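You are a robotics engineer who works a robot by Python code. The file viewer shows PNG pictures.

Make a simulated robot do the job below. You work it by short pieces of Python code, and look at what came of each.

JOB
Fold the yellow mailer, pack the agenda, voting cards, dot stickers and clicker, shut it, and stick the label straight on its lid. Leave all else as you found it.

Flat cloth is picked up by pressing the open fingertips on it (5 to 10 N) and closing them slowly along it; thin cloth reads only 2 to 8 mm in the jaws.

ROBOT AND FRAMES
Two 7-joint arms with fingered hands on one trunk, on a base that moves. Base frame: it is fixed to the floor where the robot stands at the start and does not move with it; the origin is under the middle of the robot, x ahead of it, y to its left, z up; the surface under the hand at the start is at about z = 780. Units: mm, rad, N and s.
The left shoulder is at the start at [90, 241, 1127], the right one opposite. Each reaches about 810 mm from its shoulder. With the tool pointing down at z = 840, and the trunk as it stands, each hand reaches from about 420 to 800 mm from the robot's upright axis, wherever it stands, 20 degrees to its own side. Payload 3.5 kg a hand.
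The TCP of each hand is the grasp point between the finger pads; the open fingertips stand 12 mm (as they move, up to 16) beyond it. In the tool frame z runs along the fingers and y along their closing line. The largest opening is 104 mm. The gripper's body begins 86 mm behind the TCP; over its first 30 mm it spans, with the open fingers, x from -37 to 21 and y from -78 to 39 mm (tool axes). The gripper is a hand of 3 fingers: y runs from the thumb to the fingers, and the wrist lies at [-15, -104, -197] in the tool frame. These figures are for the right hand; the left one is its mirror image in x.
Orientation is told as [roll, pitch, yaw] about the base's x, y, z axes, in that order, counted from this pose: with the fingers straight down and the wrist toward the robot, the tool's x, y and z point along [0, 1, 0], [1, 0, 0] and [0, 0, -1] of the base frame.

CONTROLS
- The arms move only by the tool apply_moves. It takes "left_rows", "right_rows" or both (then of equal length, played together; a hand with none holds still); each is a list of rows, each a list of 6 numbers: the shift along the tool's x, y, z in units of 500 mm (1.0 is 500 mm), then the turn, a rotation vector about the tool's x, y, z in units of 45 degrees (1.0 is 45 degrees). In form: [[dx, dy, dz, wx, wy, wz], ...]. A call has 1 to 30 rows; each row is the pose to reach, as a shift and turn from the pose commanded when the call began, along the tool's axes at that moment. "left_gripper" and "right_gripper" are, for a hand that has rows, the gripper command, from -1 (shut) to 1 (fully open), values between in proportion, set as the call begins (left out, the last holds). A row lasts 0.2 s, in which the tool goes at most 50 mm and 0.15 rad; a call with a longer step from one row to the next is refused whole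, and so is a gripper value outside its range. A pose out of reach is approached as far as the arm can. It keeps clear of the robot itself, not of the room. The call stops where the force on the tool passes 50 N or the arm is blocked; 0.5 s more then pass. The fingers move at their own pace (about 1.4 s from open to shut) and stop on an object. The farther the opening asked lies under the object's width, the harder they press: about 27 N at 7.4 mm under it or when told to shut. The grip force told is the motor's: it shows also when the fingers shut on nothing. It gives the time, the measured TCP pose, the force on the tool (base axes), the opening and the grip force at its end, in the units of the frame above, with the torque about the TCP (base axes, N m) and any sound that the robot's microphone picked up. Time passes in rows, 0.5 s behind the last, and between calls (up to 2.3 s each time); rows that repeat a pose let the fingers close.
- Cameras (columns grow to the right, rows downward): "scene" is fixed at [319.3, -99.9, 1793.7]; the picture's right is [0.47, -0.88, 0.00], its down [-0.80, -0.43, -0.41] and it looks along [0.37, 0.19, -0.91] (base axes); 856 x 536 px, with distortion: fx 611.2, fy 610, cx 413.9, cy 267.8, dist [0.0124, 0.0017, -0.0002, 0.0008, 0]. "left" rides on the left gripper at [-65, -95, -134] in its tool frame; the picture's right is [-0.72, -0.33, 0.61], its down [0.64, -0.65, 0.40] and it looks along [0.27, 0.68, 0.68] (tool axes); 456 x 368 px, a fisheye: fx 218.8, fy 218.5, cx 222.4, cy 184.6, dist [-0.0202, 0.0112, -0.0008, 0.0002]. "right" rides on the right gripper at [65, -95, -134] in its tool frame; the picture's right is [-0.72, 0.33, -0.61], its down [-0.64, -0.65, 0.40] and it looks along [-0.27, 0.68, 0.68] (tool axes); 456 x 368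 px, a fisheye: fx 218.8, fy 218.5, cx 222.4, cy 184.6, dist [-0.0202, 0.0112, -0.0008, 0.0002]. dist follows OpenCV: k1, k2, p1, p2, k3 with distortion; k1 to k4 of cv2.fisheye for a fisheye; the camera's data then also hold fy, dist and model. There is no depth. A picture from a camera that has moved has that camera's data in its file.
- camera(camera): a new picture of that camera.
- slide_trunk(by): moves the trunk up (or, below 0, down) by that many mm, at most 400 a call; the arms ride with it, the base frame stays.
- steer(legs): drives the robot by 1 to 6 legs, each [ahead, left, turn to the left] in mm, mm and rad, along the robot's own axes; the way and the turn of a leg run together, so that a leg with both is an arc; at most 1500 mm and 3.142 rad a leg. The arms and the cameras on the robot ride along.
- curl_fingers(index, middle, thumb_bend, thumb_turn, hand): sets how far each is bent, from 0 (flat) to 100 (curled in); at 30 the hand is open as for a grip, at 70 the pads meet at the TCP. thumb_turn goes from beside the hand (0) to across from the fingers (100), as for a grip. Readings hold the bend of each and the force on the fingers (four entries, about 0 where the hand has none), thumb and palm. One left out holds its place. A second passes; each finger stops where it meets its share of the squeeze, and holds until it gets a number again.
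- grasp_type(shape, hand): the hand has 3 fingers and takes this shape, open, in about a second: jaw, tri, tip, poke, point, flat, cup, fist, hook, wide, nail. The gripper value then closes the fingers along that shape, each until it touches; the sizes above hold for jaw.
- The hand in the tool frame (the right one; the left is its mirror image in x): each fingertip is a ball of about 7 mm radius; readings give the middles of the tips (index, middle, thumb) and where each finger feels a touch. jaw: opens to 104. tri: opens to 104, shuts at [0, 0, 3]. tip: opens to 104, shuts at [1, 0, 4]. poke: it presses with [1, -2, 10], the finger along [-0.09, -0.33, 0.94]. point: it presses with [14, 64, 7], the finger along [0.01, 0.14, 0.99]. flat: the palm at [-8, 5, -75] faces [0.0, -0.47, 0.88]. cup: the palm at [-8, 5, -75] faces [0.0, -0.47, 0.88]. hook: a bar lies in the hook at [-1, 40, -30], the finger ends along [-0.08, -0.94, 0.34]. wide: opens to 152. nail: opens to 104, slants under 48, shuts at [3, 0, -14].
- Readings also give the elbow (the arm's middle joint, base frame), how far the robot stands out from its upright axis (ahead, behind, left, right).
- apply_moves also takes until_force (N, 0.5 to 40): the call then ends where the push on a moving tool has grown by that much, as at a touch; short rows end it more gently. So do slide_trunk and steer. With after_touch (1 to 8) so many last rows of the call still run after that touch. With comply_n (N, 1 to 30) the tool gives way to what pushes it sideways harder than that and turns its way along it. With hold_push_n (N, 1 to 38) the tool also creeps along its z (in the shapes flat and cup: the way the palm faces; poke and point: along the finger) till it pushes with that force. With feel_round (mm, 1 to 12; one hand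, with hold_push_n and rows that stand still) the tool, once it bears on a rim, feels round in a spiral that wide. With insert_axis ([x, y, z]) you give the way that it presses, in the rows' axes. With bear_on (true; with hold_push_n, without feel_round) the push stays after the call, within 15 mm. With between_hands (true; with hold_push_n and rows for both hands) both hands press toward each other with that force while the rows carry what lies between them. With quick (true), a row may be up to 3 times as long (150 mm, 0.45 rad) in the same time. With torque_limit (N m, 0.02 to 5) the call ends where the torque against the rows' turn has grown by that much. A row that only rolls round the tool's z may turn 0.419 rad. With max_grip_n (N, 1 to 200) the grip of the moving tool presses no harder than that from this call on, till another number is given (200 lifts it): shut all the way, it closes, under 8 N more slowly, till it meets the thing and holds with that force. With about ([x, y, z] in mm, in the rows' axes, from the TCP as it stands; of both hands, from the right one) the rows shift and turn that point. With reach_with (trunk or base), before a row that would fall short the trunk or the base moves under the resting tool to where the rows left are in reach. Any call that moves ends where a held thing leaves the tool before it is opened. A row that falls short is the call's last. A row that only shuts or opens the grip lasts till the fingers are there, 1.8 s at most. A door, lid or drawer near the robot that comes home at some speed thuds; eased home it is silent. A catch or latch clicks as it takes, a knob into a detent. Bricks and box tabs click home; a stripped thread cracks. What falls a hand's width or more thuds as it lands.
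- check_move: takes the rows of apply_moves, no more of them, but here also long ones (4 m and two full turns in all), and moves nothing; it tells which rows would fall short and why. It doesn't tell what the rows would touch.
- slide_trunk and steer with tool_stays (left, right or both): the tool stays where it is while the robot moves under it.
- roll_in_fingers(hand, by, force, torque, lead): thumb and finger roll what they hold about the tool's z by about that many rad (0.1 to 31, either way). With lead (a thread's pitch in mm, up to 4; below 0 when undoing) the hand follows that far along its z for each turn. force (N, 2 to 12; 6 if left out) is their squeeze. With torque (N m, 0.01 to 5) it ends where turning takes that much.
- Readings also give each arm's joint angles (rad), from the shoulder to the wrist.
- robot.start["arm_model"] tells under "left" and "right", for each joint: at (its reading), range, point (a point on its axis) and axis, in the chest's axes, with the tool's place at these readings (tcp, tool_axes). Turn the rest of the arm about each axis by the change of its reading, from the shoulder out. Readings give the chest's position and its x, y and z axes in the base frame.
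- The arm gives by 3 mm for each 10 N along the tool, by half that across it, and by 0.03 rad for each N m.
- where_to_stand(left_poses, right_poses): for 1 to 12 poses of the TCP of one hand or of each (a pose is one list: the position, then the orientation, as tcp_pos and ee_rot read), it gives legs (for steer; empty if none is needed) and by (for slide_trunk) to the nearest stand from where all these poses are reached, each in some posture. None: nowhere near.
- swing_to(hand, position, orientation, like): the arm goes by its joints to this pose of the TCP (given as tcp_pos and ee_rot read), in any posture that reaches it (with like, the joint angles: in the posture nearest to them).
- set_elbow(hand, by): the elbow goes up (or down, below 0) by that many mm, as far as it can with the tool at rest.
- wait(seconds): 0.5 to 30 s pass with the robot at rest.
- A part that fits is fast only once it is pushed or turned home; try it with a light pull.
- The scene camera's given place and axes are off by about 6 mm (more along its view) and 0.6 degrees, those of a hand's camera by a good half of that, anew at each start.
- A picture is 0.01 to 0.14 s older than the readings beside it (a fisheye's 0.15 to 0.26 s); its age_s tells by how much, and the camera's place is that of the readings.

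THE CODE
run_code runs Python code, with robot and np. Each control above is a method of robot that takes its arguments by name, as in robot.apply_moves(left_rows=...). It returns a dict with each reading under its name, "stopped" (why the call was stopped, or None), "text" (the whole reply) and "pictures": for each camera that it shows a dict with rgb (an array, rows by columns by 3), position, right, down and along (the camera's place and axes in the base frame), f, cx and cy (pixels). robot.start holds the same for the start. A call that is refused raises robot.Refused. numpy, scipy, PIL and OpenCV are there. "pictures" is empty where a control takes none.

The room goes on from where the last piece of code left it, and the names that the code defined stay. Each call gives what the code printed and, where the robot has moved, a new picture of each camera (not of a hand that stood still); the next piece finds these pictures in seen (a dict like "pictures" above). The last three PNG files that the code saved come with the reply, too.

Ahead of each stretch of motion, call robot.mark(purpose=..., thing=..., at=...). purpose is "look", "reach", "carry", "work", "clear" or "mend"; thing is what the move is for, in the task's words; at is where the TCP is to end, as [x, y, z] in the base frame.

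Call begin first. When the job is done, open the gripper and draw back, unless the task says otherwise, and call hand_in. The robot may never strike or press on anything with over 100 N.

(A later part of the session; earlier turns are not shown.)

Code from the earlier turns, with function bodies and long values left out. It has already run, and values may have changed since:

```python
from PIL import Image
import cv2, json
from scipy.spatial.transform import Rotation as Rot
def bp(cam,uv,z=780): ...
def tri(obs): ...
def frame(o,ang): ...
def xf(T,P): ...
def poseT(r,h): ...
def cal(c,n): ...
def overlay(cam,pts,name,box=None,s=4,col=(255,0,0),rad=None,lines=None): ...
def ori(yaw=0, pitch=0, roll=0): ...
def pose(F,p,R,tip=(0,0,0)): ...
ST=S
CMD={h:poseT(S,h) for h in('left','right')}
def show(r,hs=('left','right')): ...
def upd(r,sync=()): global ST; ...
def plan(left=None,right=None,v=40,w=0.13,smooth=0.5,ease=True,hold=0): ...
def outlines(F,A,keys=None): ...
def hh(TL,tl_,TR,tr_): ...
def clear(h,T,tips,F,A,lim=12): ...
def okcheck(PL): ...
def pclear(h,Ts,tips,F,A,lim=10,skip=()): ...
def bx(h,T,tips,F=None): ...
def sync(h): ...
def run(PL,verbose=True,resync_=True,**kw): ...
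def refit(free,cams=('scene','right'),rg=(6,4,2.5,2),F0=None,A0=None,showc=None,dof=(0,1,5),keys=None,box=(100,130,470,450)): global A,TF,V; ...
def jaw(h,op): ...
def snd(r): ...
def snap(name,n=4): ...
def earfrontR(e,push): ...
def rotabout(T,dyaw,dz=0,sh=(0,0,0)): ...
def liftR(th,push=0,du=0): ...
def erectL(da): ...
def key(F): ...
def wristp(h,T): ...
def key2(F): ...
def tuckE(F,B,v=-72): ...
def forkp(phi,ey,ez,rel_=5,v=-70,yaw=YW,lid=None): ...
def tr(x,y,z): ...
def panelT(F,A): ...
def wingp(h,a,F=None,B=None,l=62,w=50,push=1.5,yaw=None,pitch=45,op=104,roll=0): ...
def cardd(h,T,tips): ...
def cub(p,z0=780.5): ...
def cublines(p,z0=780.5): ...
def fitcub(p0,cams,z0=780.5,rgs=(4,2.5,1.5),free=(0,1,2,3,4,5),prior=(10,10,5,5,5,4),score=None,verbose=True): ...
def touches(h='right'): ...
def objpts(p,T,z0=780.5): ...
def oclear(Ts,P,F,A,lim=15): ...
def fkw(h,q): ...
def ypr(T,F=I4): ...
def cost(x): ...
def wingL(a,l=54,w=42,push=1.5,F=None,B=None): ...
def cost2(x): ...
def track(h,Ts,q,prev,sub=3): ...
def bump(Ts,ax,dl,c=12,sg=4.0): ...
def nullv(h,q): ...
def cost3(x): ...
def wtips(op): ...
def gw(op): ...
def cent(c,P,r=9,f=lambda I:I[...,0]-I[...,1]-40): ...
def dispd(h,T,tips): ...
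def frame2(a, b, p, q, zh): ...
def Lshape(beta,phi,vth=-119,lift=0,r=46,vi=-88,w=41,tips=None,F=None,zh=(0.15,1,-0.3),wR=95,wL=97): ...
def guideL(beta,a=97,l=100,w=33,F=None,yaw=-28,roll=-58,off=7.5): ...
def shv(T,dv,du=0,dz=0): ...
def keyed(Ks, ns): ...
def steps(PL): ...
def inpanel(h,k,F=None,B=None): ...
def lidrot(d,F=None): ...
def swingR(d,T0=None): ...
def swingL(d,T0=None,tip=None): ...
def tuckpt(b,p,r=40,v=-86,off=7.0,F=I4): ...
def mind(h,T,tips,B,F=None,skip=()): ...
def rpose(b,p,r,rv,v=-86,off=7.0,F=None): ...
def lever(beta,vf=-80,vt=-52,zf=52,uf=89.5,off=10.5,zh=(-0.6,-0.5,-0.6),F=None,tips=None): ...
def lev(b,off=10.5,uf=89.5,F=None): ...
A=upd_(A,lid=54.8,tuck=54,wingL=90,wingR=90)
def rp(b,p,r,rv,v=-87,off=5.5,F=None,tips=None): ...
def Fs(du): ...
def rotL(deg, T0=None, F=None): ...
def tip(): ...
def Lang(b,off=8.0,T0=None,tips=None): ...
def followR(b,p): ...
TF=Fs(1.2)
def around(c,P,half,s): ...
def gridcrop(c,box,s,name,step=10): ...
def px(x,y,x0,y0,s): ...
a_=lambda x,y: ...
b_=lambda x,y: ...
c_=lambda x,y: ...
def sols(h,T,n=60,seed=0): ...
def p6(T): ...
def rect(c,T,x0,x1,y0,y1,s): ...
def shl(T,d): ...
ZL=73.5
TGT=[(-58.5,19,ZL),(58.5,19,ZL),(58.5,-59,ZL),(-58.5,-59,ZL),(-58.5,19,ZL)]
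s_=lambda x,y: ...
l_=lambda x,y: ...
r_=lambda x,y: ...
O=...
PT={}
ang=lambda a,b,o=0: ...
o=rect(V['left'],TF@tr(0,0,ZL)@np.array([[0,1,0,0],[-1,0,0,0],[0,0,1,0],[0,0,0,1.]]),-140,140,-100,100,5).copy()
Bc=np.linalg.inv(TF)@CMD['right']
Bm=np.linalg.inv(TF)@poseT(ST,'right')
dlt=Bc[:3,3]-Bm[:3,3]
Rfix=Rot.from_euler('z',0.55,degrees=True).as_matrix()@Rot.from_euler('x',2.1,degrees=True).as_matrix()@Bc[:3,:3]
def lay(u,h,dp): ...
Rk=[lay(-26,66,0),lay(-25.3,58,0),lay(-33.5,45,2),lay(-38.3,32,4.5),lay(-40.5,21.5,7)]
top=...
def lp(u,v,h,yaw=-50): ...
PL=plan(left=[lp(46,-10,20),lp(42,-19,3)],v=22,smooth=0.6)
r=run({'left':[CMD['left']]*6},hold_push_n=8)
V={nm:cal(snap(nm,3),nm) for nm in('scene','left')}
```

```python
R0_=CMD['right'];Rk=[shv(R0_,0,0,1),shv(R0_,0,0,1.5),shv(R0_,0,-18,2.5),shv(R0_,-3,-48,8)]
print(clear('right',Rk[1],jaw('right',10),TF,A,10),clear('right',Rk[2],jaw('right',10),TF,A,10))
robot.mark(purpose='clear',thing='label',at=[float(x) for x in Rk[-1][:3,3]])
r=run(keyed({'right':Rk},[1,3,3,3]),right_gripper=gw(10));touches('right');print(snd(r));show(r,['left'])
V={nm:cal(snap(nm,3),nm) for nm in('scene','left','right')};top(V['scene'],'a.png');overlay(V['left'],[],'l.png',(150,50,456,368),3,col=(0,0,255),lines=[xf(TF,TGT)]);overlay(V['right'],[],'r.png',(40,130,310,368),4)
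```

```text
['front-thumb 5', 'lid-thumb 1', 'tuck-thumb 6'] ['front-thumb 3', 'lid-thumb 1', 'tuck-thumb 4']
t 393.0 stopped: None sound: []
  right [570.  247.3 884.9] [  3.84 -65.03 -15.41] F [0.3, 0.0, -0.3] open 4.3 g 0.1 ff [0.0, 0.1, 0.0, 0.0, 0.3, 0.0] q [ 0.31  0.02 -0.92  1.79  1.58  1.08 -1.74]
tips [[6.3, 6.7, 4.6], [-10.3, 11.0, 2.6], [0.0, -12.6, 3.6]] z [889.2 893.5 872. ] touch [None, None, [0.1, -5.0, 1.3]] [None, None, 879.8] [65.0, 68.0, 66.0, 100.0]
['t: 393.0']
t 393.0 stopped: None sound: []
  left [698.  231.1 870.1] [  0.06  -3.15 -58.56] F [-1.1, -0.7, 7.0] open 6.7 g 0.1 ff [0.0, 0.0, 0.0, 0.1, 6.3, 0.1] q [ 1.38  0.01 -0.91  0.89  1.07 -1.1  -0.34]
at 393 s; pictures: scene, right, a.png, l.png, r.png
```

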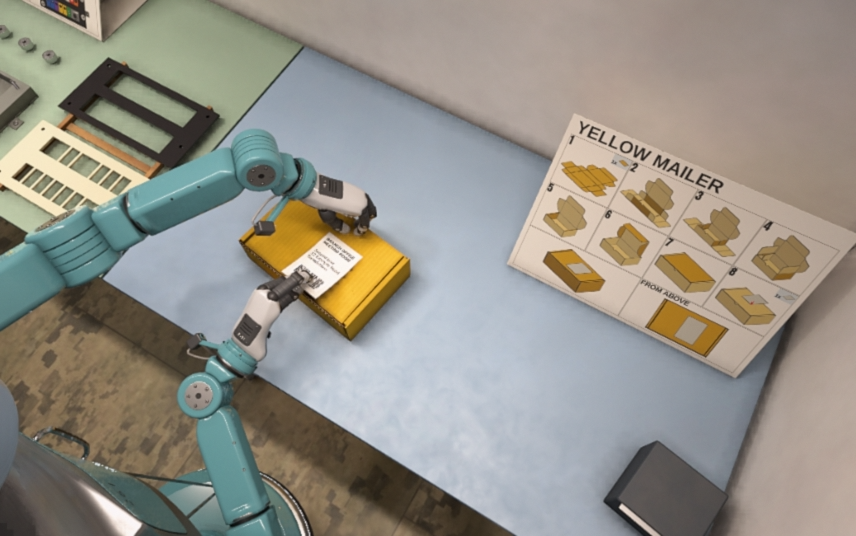

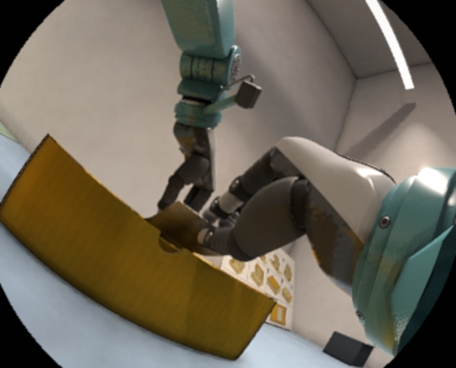

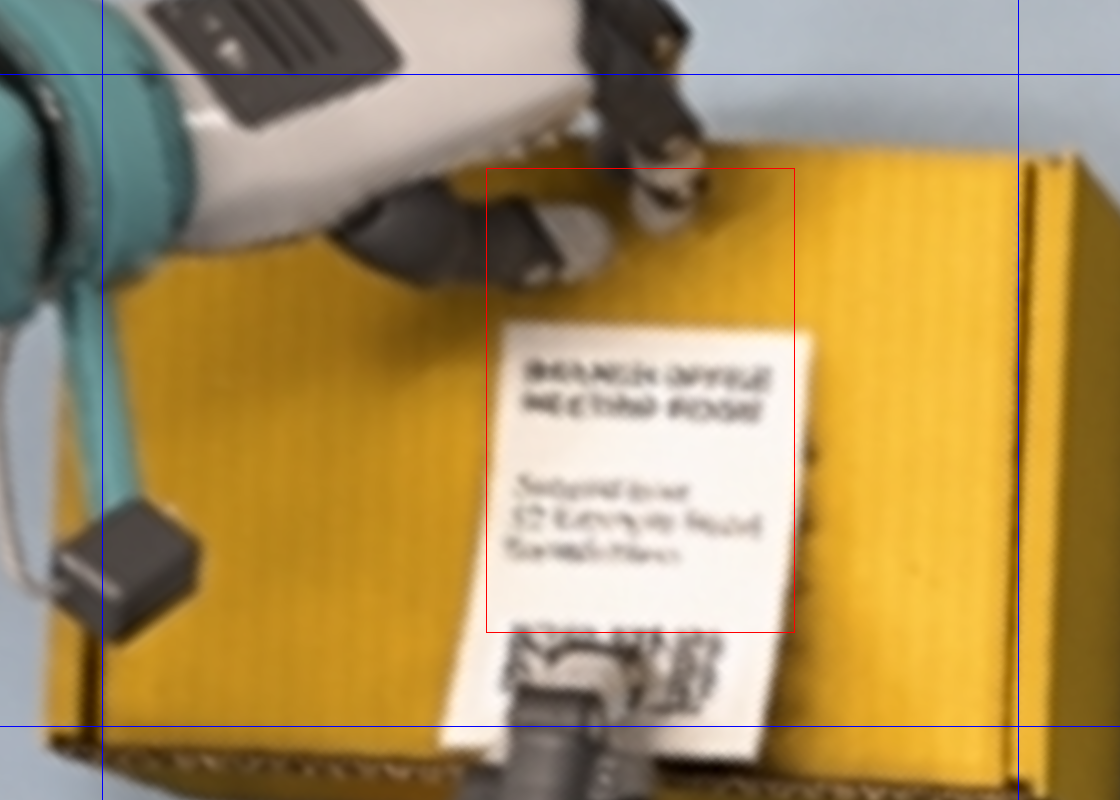

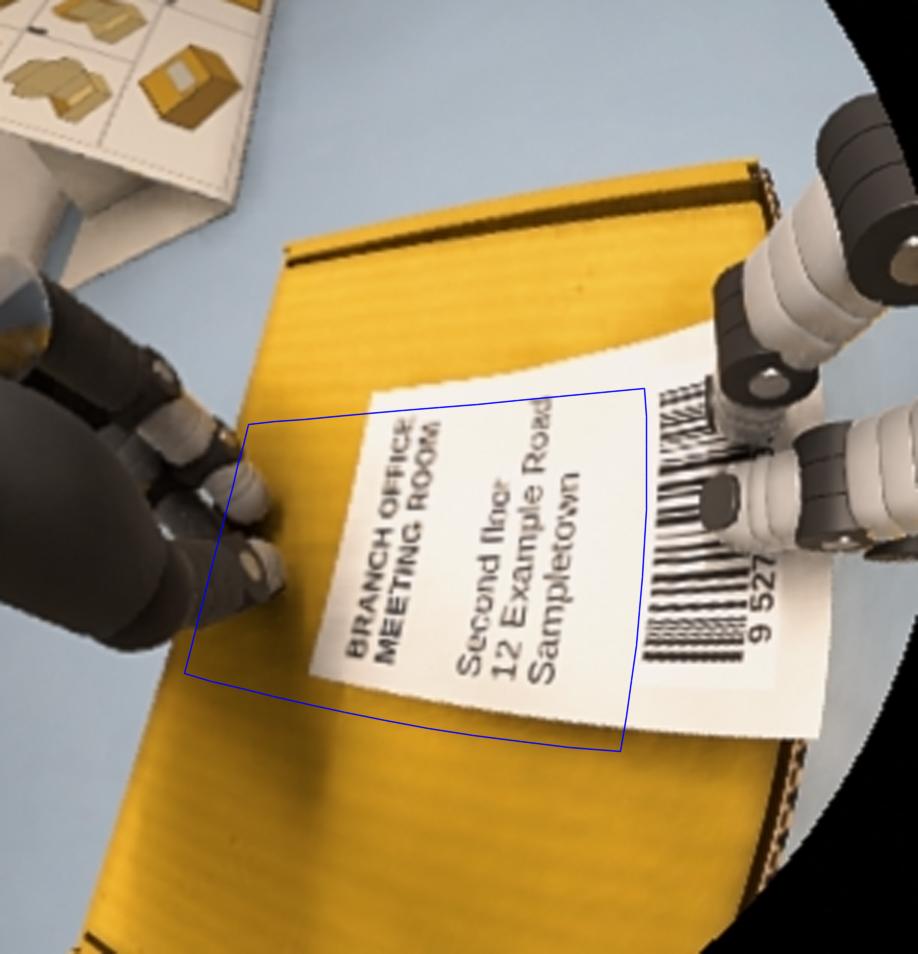

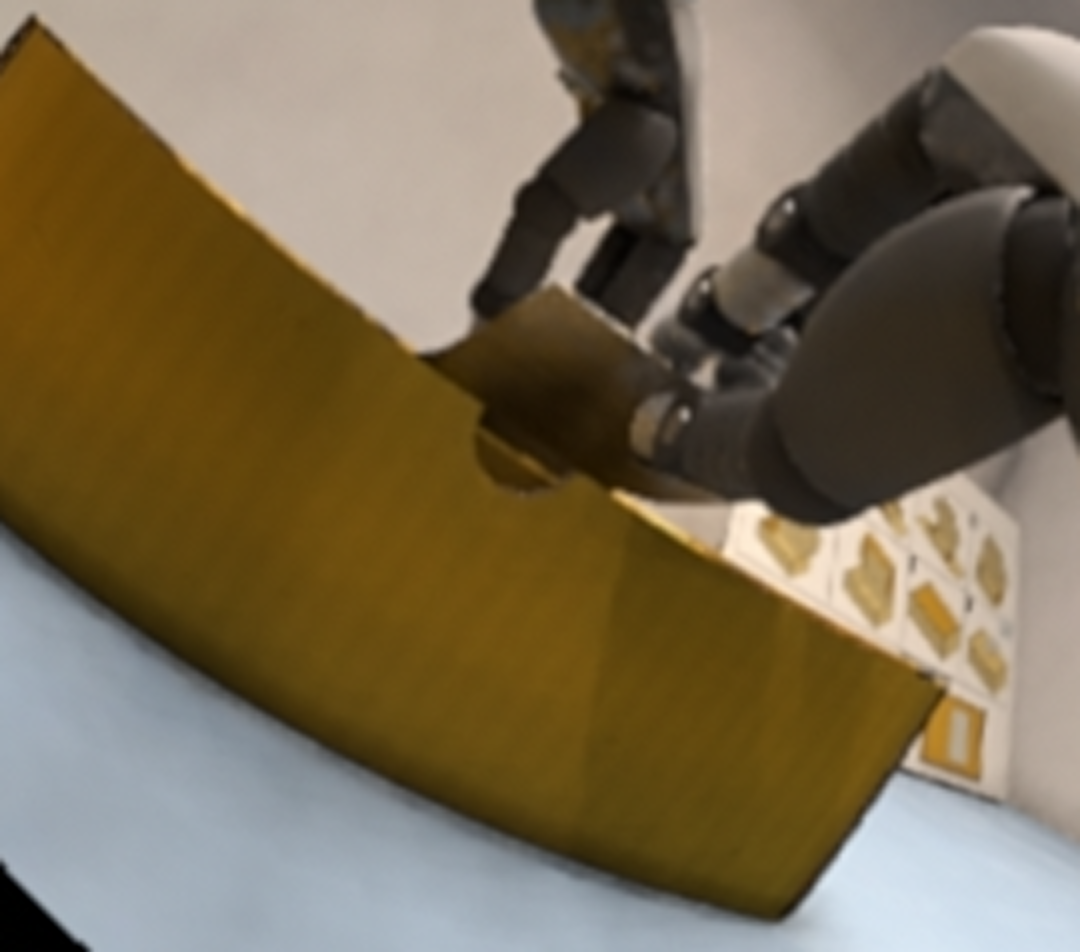

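```python
print(r['text'])
TF0=TF.copy()
refit(['lid'],cams=('scene','left','right'),F0=TF@frame([-14,-2,0],np.radians(-2.7)),showc=('scene',),box=(220,170,430,360))
V={nm:cal(snap(nm,4),nm) for nm in('scene','left','right')}
top(V['scene'],'a.png');top(V['left'],'b.png')
l_=lambda x,y:(V['left'],px(x,y,150,50,3));r_=lambda x,y:(V['right'],px(x,y,40,130,4))
p,e=tri([l_(820,738),r_(557,283)]);print('NL box',xf(np.linalg.inv(TF),p).round(1),np.round(e,1),'tool',xf(np.linalg.inv(poseT(ST,'right')),p).round(1))
print('TCP',xf(np.linalg.inv(TF),ST['right_tcp_pos']).round(1),ypr(poseT(ST,'right'),TF),bx('right',poseT(ST,'right'),ST['right_fingertips']))
```

```text
t: 393.0
left_tcp_pos: [698.0, 231.1, 870.1]
left_ee_rot: [0.001, -0.055, -1.022]
left_contact_force: [-1.1, -0.7, 7.0]
left_ft_torque: [0.06, 0.04, -0.02]
left_opening: 6.7
left_grasp_force: 0.1
left_shape: jaw
left_bend: [68.0, 68.0, 67.0, 100.0]
left_finger forces: [0.0, 0.0, 0.0, 0.1, 6.3, 0.1]
left_fingertips: [[-6.2, 10.0, 3.7], [10.3, 10.9, 4.1], [-0.3, -11.3, 3.2]]
left_touch: [-, -, [-3.8, -13.7, 11.8]]
left_joint angles: [1.377, 0.01, -0.913, 0.888, 1.068, -1.103, -0.344]
left_elbow: [425.0, 501.0, 1024.2]
right_tcp_pos: [570.0, 247.3, 884.9]
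right_ee_rot: [0.067, -1.135, -0.269]
right_contact_force: [0.3, 0.0, -0.3]
right_ft_torque: [0.01, -0.02, -0.01]
right_opening: 4.3
right_grasp_force: 0.1
right_shape: wide
right_bend: [65.0, 68.0, 66.0, 100.0]
right_finger forces: [0.0, 0.1, 0.0, 0.0, 0.3, 0.0]
right_fingertips: [[6.3, 6.7, 4.6], [-10.3, 11.0, 2.6], [0.0, -12.6, 3.6]]
right_touch: [-, -, [0.1, -5.0, 1.3]]
right_joint angles: [0.312, 0.024, -0.915, 1.794, 1.583, 1.079, -1.74]
right_elbow: [173.9, 63.5, 824.5]
right joints allow a turn about the tool's z of: [0.175, -1.396]
trunk travel left (down, up): [-222.0, 532.0]
robot x, y, heading: [40.9, 297.3, -0.041]
stands out: [702.0, 240.0, 306.0, 307.0]
chest position: [113.1, 293.5, 1128.1]
chest axes: [[0.9795, -0.0406, -0.1973], [0.0414, 0.9991, 0.0], [0.1972, -0.0082, 0.9803]]
fit [646.8 257.1 783.    0.    0.  -11.5] {'lid': (np.float64(90.5), 0.1)} n [357, 162, 138] med 0.86
NL box [-81.1  13.  100.6] [0.1 0.1] tool [37.7 -5.6 -6.4]
TCP [-73.3 -24.9 101.9] [-4.0, 65.0, 4.0] [[-66.0, -19.0, 106.0], [-66.0, -35.0, 110.0], [-75.0, -24.0, 89.0]]
at 393 s; pictures: s.png, a.png, b.png
```

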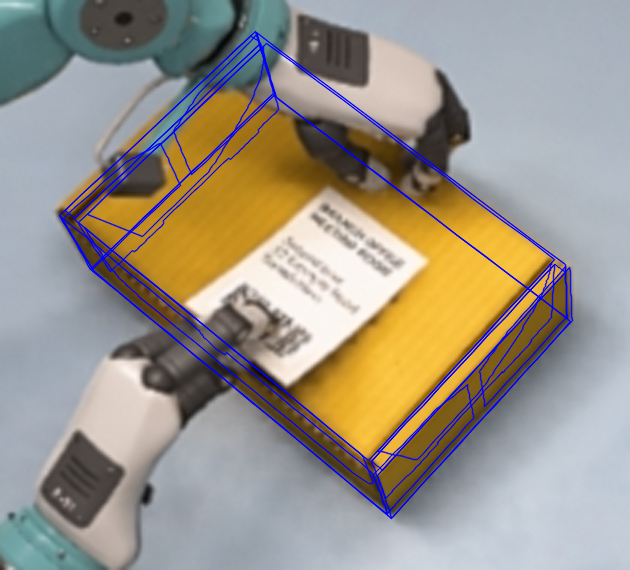

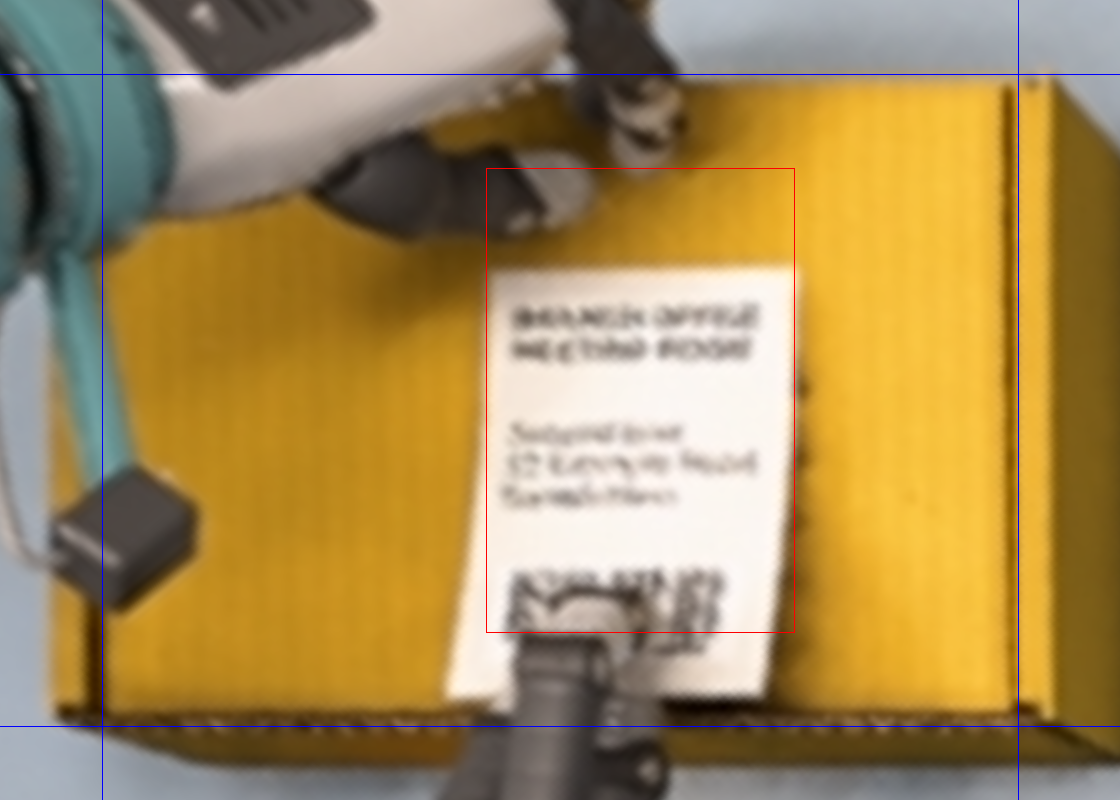

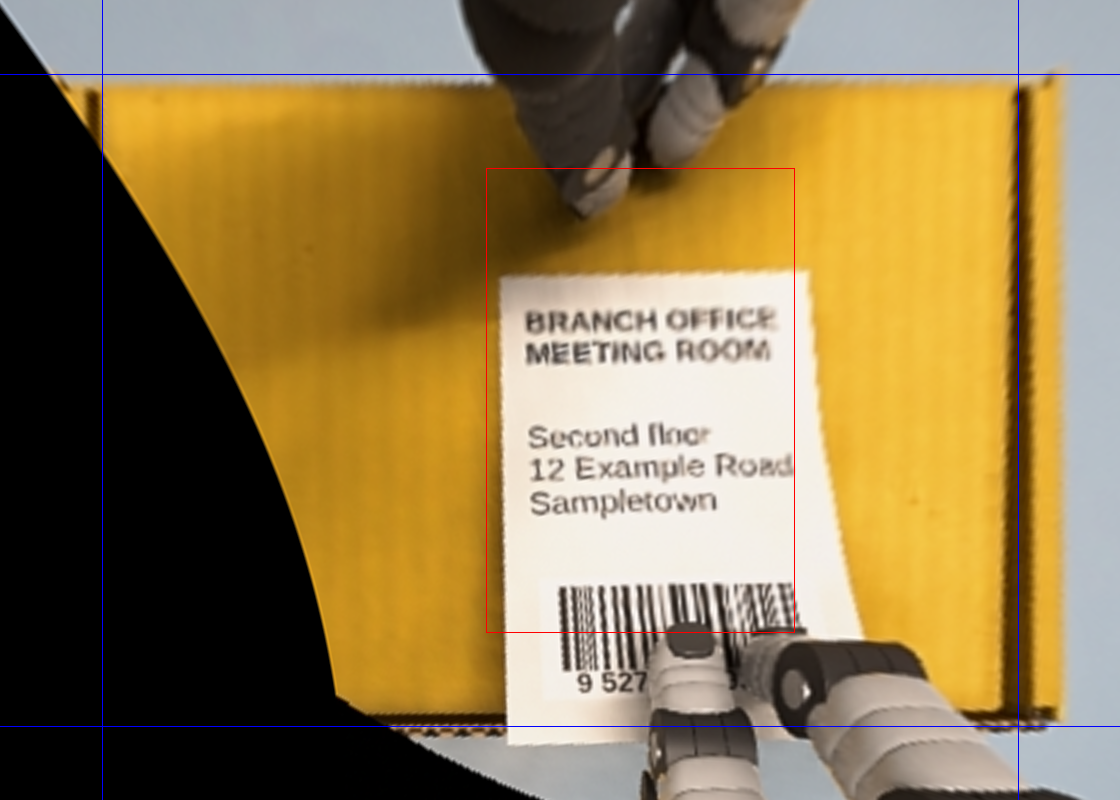

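```python
r=upd(robot.wait(seconds=0.5));show(r);touches('right')
```

```text
t 393.8 stopped: None sound: []
  left [697.7 231.5 870.3] [  0.06  -3.15 -58.56] F [-0.8, 0.0, 7.2] open 4.6 g 0.2 ff [0.1, 0.0, 0.0, 0.0, 7.4, 0.1] q [ 1.38  0.01 -0.91  0.89  1.07 -1.1  -0.35]
  right [569.5 246.7 886.7] [  3.84 -65.03 -15.41] F [-0.9, 0.3, -0.3] open 6.9 g 0.2 ff [0.0, 0.1, 0.0, 0.0, 0.3, 0.1] q [ 0.31  0.02 -0.91  1.79  1.58  1.08 -1.74]
tips [[6.3, 6.7, 4.6], [-10.3, 11.0, 2.6], [1.0, -12.9, 2.2]] z [891.  895.3 874.1] touch [None, None, [1.2, -5.9, 0.8]] [None, None, 881.0] [65.0, 68.0, 65.0, 100.0]
at 394 s; pictures: scene
```

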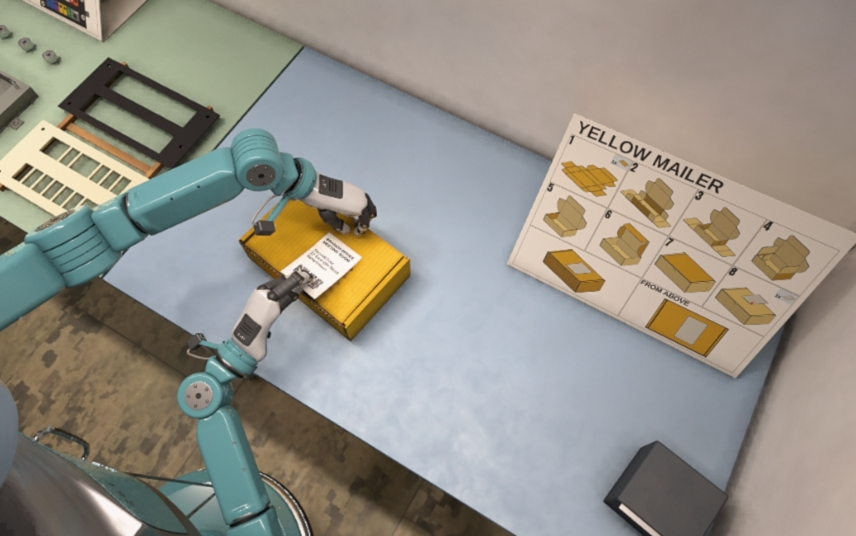

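```python
sync('right')
robot.mark(purpose='mend',thing='label',at=[float(x) for x in xf(TF,[-45,-22,ZL+72])])
r=run({'right':[shv(CMD['right'],0,0,-2.5)]*5},right_gripper=-1,max_grip_n=14);touches('right')
Bc=np.linalg.inv(TF)@CMD['right'];Bm=np.linalg.inv(TF)@poseT(ST,'right');dlt=Bc[:3,3]-Bm[:3,3];print(Bm[:3,3].round(1),dlt.round(1));Rfix=Rot.from_euler('y',-7,degrees=True).as_matrix()@Bc[:3,:3];v0=Bm[1,3]
def lay(u,h,dp,v=None): return pose(TF,np.array([u,v0 if v is None else v,ZL+h])+dlt,Rot.from_euler('y',dp,degrees=True).as_matrix()@Rfix)
V={nm:cal(snap(nm,3),nm) for nm in('scene','left','right')};top(V['left'],'b.png');overlay(V['right'],[],'r.png',(40,130,310,368),4)
```

```text
t 395.3 stopped: None sound: []
  right [570.7 246.5 883.2] [  3.84 -65.03 -15.41] F [1.0, -0.3, -0.4] open 0.1 g 14.3 ff [10.2, 3.6, 0.0, 0.0, 12.0, 0.0] q [ 0.31  0.02 -0.92  1.78  1.58  1.08 -1.73]
tips [[2.5, 0.9, 2.6], [-11.6, 4.2, 3.2], [-2.0, -8.7, 2.5]] z [883.  885.3 874.2] touch [[0.7, -3.1, 2.8], [-9.9, -0.5, 3.2], [-1.6, -3.5, 3.0]] [879.2, 881.1, 878.7] [71.0, 71.0, 69.0, 100.0]
[-72.5 -25.5 100.2] [-0.7  0.3  0.2]
at 395 s; pictures: scene, right, b.png, r.png
```

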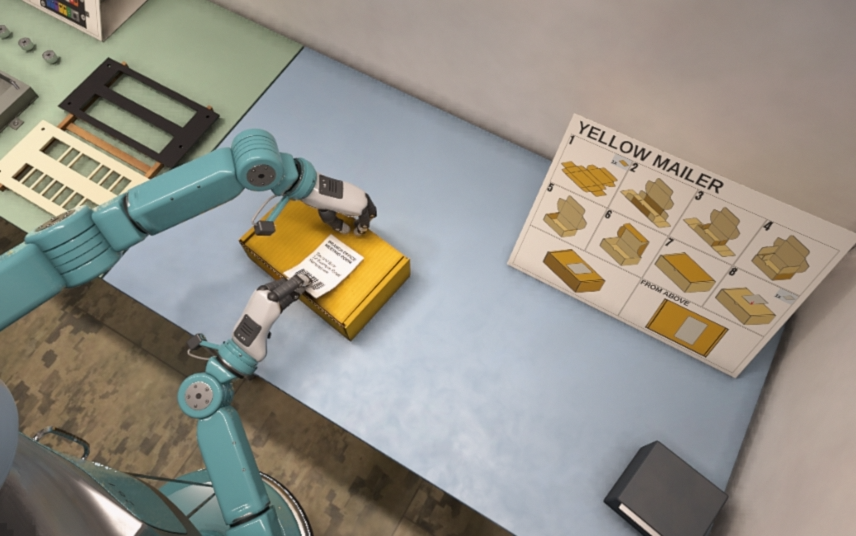

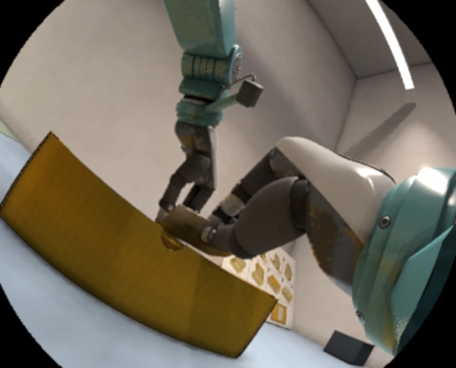

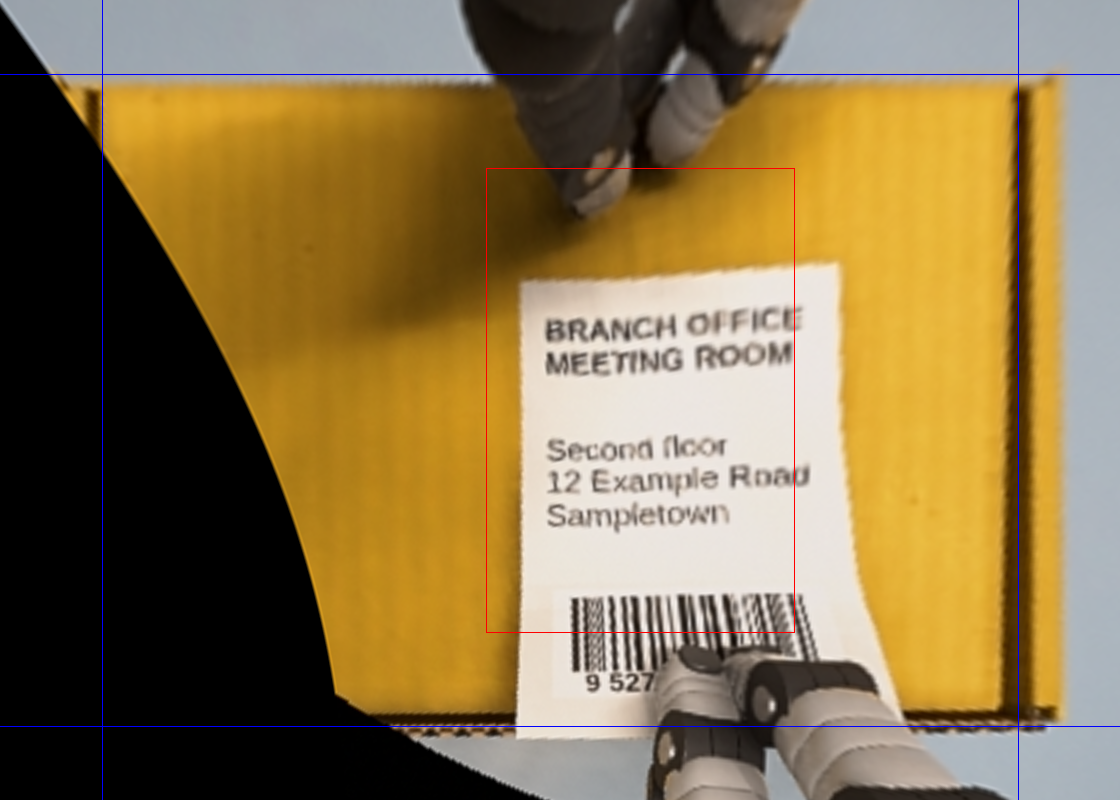

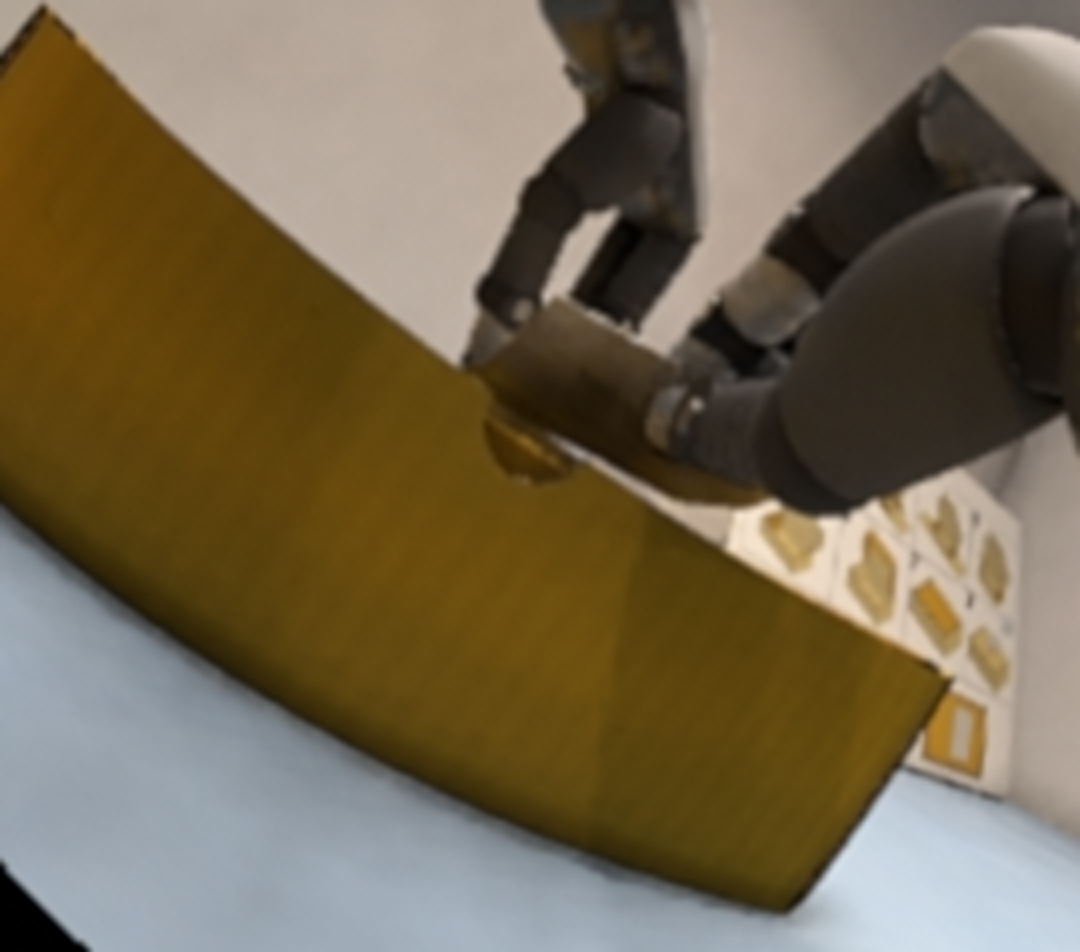

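```python
def lay(u,h,dp,v=None,roll=0,yaw=0): return pose(TF,np.array([u,v0 if v is None else v,ZL+h])+dlt,Rot.from_euler('z',yaw,degrees=True).as_matrix()@Rot.from_euler('x',roll,degrees=True).as_matrix()@Rot.from_euler('y',dp,degrees=True).as_matrix()@Rfix)
W=[lay(-62,45,5,roll=4),lay(-52,64,2,-23,roll=7),lay(-44,77,0,-21,roll=8),lay(-34,78,0,-19,roll=8)]
tLc=[list(x) for x in ST['left_fingertips']]
def lp(u,v,h,yaw=-25,roll=-42,pitch=0): return pose(TF,[u,v,ZL+1+7+h],ori(yaw,pitch,roll),tLc[1])
Lpre=lp(58,48,32)
WL=[shv(CMD['left'],5,2,14),shv(CMD['left'],35,8,30),Lpre]
PL=plan(right=W,left=WL,v=10,w=0.1,smooth=0.7);print(steps(PL),len(PL['left']))
print(bx('left',lp(40,-20,0),tLc),min((hh(a,tLc,b,jaw('right',0)) for a,b in zip(PL['left'],PL['right'])),key=lambda x:x[2]),[hh(lp(u,-20,0),tLc,lay(-45,22,7,-20,8),jaw('right',0)) for u in(40,5)],clear('left',lp(40,-20,0),tLc,TF,A,15),pclear('left',PL['left'][2:],tLc,TF,A,15))
if okcheck(PL):
    r=run(PL);touches('right');print(snd(r))
    refit(['lid'],cams=('scene','left'),showc=())
    V={nm:cal(snap(nm,4),nm) for nm in('scene','left','right')}
    overlay(V['scene'],[],'s.png',(230,180,420,350),6,col=(0,0,255),lines=[xf(TF,TGT)]+outlines(TF,A,['lid']))
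    overlay(V['left'],[],'l.png',None,3,col=(0,0,255),lines=[xf(TF,TGT)]+outlines(TF,A,['lid']))
    overlay(V['right'],[],'r.png',(40,130,310,368),4,col=(0,0,255),lines=[xf(TF,TGT)]+outlines(TF,A,['lid']))
```

```text
{'left': [9.27, 0.09], 'right': [4.88, 0.02]} 15
[[34.0, -30.0, 93.0], [40.0, -20.0, 81.0], [17.0, -17.0, 89.0]] ('cam', 'index1', 65) [('thumb', 'index', 41), ('thumb', 'index', 6)] ['lid-middle 1'] {}
left 15 every row is in reach
right 15 every row is in reach
t 399.3 stopped: None sound: []
  left [701.4 295.7 907.6] [-41.77  -0.06 -36.33] F [-0.4, 0.3, 0.7] open 4.8 g 0.1 ff [0.1, 0.0, 0.0, 0.0, 0.0, 0.0] q [ 1.37  0.11 -0.58  0.65  1.41 -1.26 -0.16]
  right [609.2 245.4 934.9] [ 28.88 -69.5  -39.02] F [-0.2, -0.1, 0.2] open 0.1 g 9.4 ff [7.0, 2.1, 0.0, 0.0, 8.8, 0.0] q [ 0.44 -0.01 -0.88  1.72  1.55  1.08 -1.58]
tips [[5.8, 1.2, 4.0], [-10.9, 3.9, 3.9], [0.3, -8.7, 3.0]] z [935.8 935.5 925.9] touch [[4.2, -4.8, 3.1], [-12.2, -0.9, 2.8], [0.1, -3.4, 2.7]] [930.2, 931.1, 930.9] [71.0, 71.0, 69.0, 100.0]
['t: 399.3']
fit [646.3 258.  783.    0.    0.  -11.3] {'lid': (np.float64(89.2), 0.2)} n [405, 217] med 0.98
at 399 s; pictures: scene, right, left, s.png, l.png, r.png
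```

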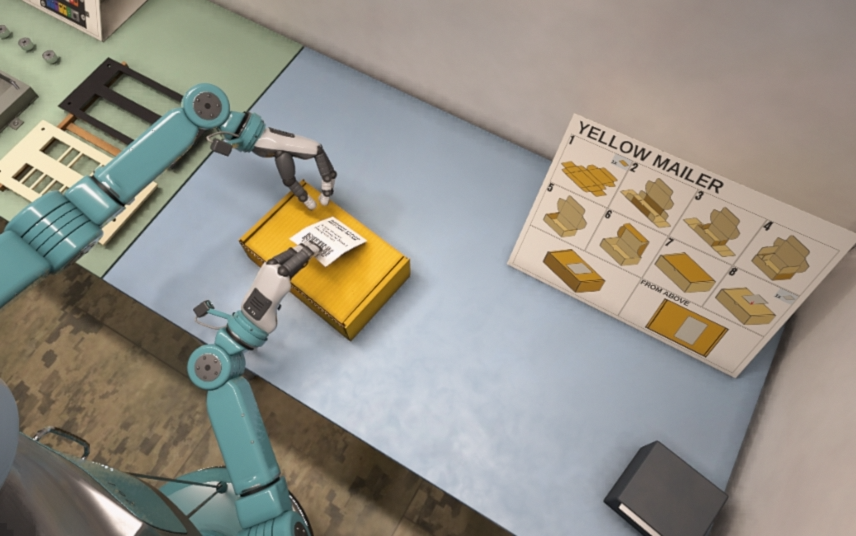

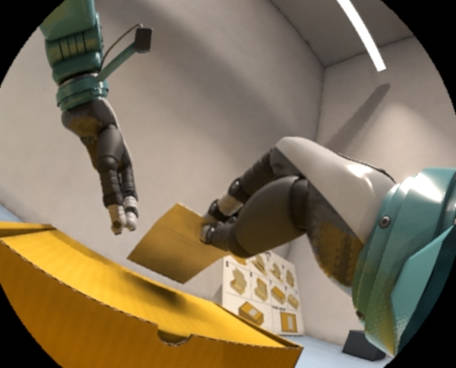

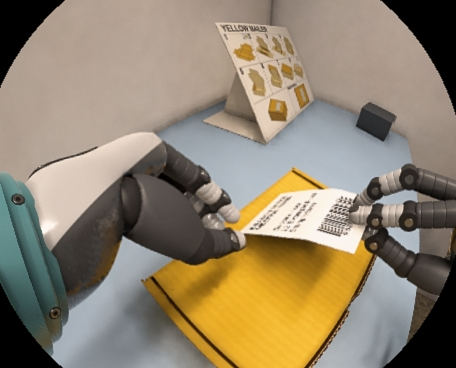

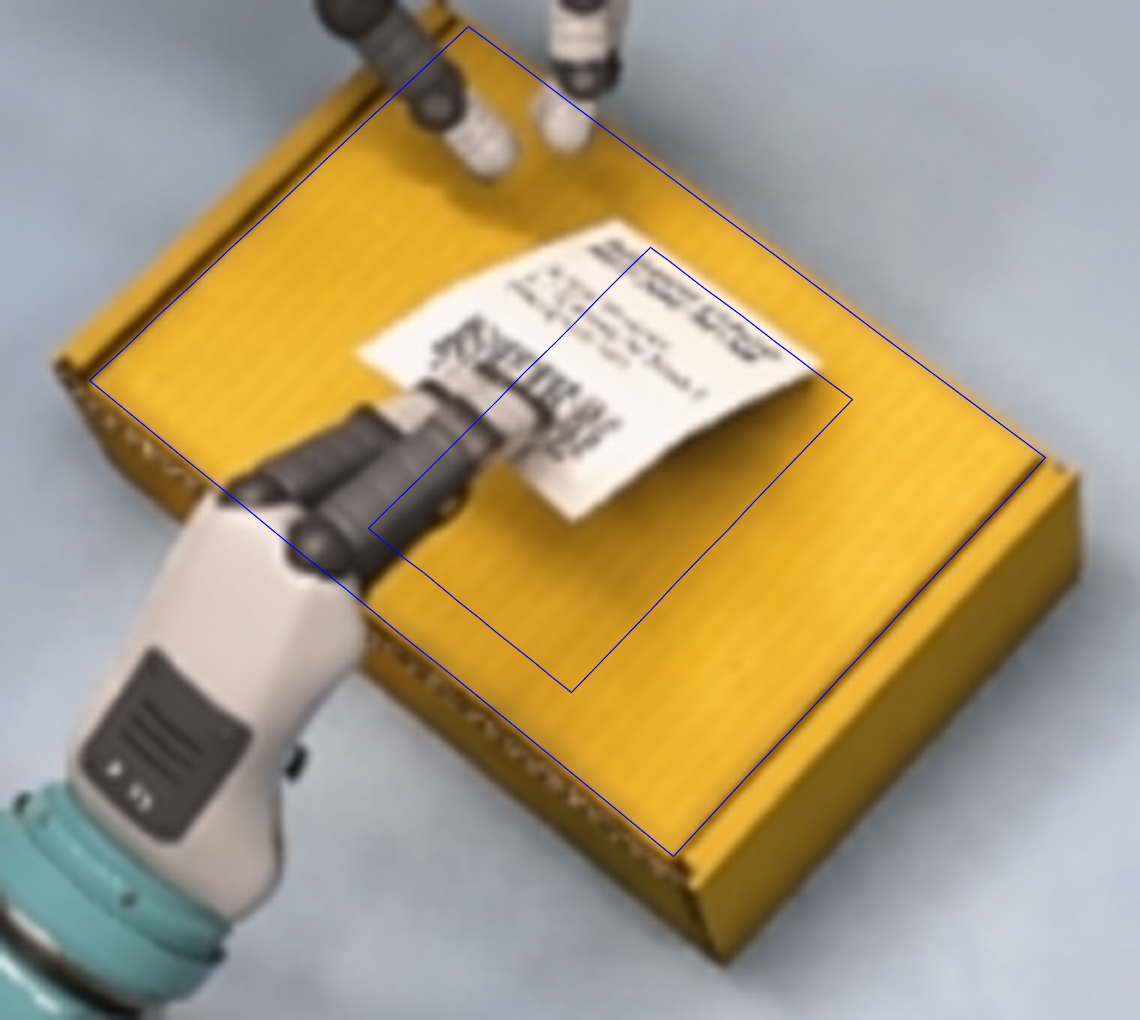

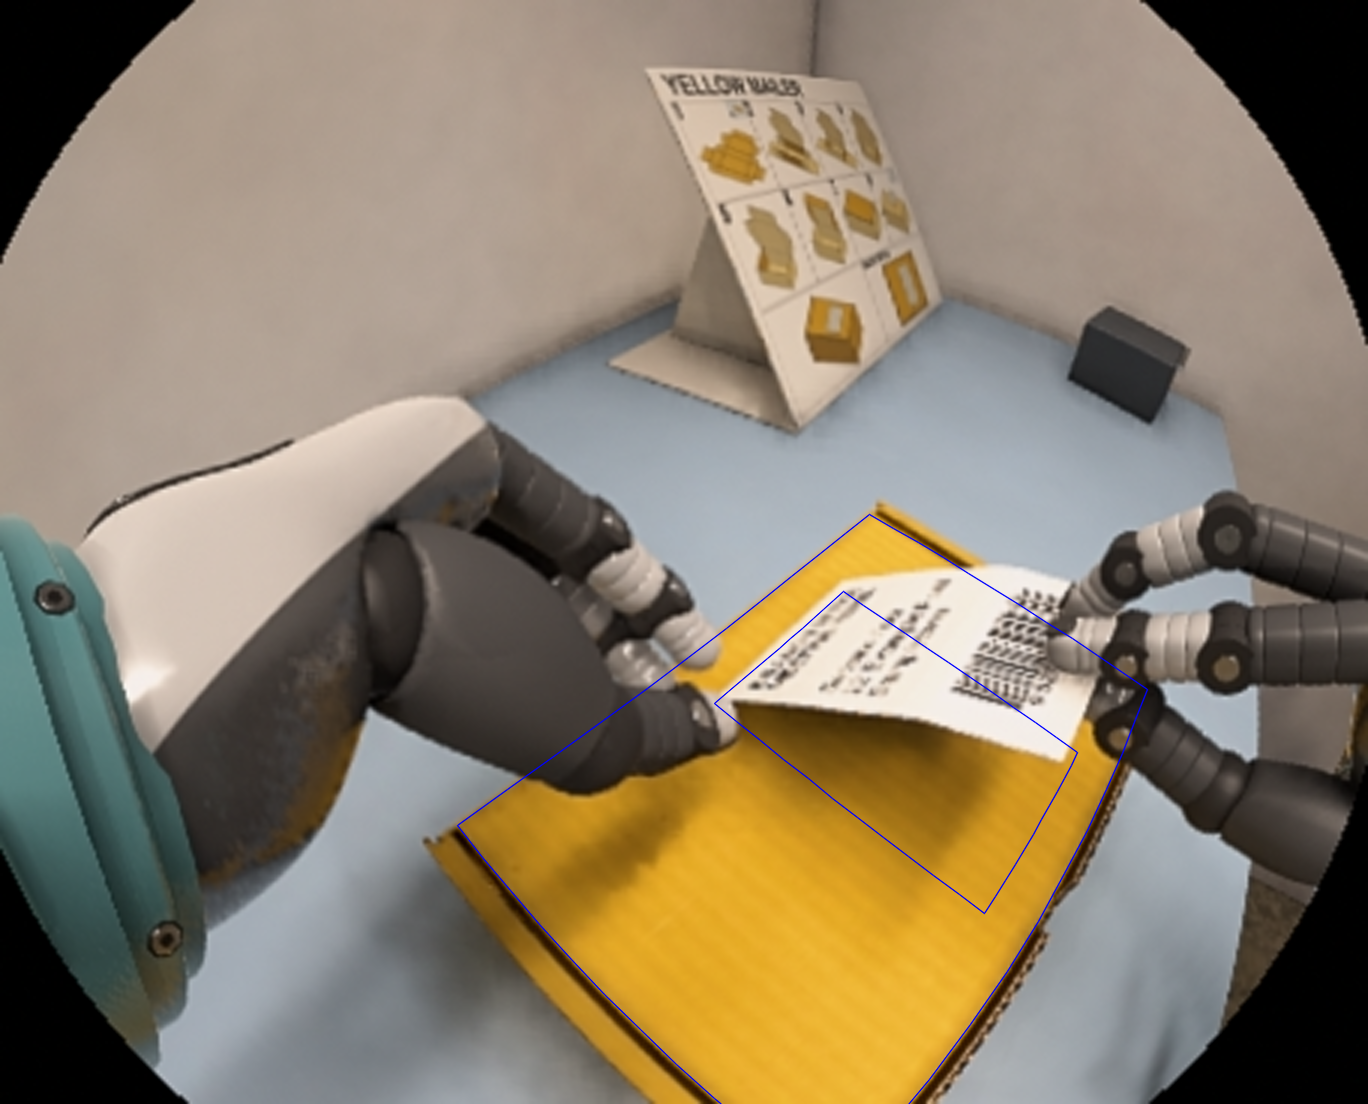

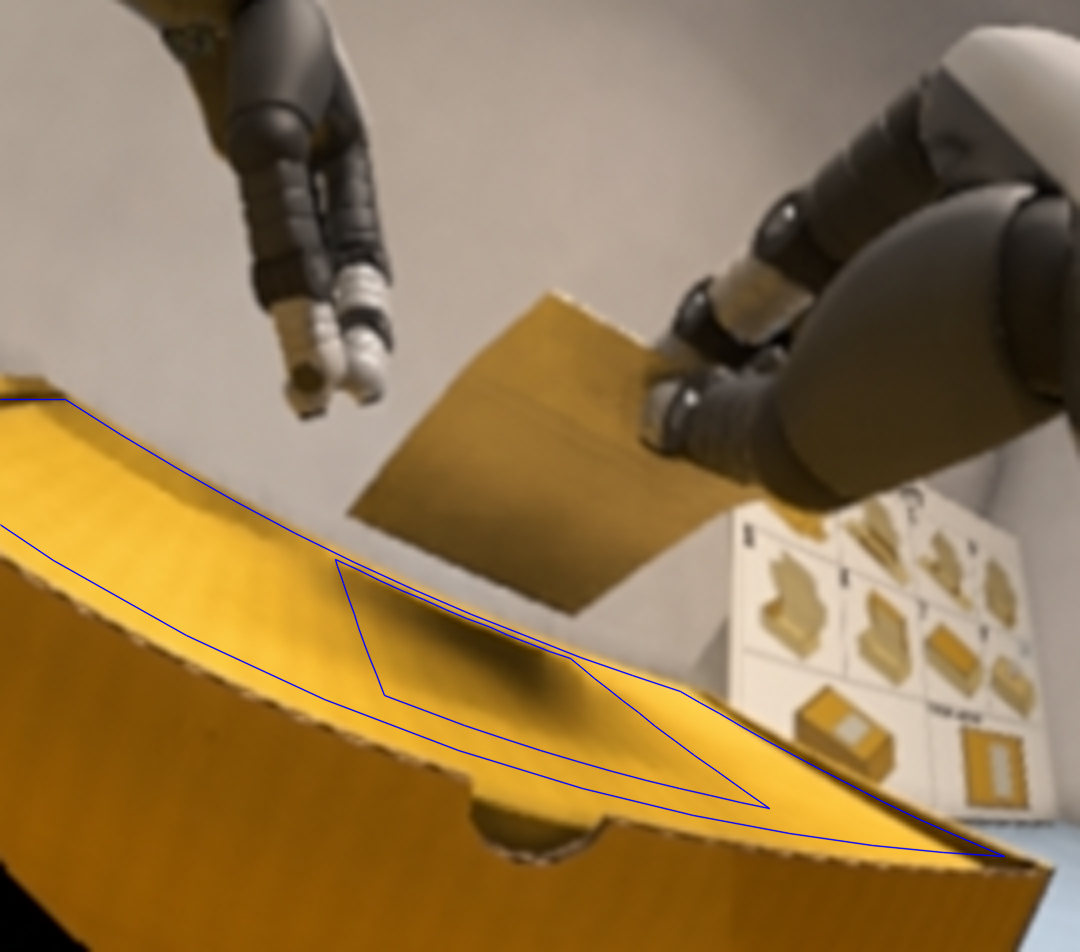

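```python
s_=lambda x,y:(V['scene'],px(x,y,230,180,6));l_=lambda x,y:(V['left'],px(x,y,0,0,3));r_=lambda x,y:(V['right'],px(x,y,40,130,4))
O={'FL':[s_(618,217),r_(346,514)],'FR':[s_(824,364),l_(843,581),r_(572,616)],'NL':[s_(354,352),l_(1063,761),r_(552,291)],'KL':[s_(442,291),l_(920,720),r_(455,380)],
 'bBL':[s_(440,0),l_(423,838)],'bFR':[s_(693,890),r_(1053,869)],'bBR':[s_(1081,476),l_(879,501)]}
PT={}
for k,o in O.items():
    p,e=tri(o);PT[k]=xf(np.linalg.inv(TF),p);print(k,PT[k].round(1),np.round(e,1),[xf(np.linalg.inv(TF),tri([o[i],o[j]])[0]).round(1).tolist() for i,j in((0,1),(0,2),(1,2))] if len(o)>2 else '')
FRsr=xf(np.linalg.inv(TF),tri([O['FR'][0],O['FR'][2]])[0]);NLsr=xf(np.linalg.inv(TF),tri([O['NL'][0],O['NL'][2]])[0])
d=PT['FL']-FRsr;print('far edge',d.round(1),'yaw',np.degrees(np.arctan2(-d[0],d[1])).round(2),'roll',np.degrees(np.arctan2(d[2],d[1])).round(2),'left edge',(PT['FL']-NLsr).round(1))
print('NR at height',[xf(np.linalg.inv(TF),bp(*s_(573,523),783+z)).round(1) for z in(NLsr[2],NLsr[2]+2)])
Bm=np.linalg.inv(TF)@poseT(ST,'right');print(Bm[:3,3].round(1),ypr(poseT(ST,'right'),TF),'NL tool',xf(np.linalg.inv(Bm),NLsr).round(1),'thumb',bx('right',poseT(ST,'right'),ST['right_fingertips']))
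top(V['scene'],'a.png')
```

```text
FL [54.3 23.7 88.3] [1.9 1.9] 
FR [ 56.6 -51.8  86.9] [1.2 0.6 1.4] [[56.8, -51.0, 87.0], [56.6, -52.2, 87.3], [56.5, -52.6, 86.3]]
NL [-40.6  19.4 151.4] [1.9 0.2 1.9] [[-40.4, 20.8, 152.7], [-40.7, 19.3, 151.5], [-40.9, 18.0, 150.2]]
KL [ -7.   21.9 133.2] [3.2 2.3 2.9] [[-7.6, 23.1, 137.8], [-7.5, 23.2, 131.7], [-5.8, 19.5, 131.5]]
bBL [ 80.9 124.5  74.8] [0.6 0.6] 
bFR [ -80.8 -124.3   73.8] [1.3 1.3] 
bBR [  81.6 -124.9   72.7] [0.1 0.1] 
far edge [-2.3 75.8  1. ] yaw 1.75 roll 0.72 left edge [ 95.    4.4 -63.2]
NR at height [array([-40. , -57. , 151.5]), array([-40.5, -57.8, 153.5])]
[-33.9 -19.7 151.9] [-28.0, 69.0, 29.0] NL tool [38.3 -8.9 -4.6] thumb [[-30.0, -14.0, 153.0], [-29.0, -31.0, 153.0], [-34.0, -18.0, 143.0]]
at 399 s; pictures: a.png
```

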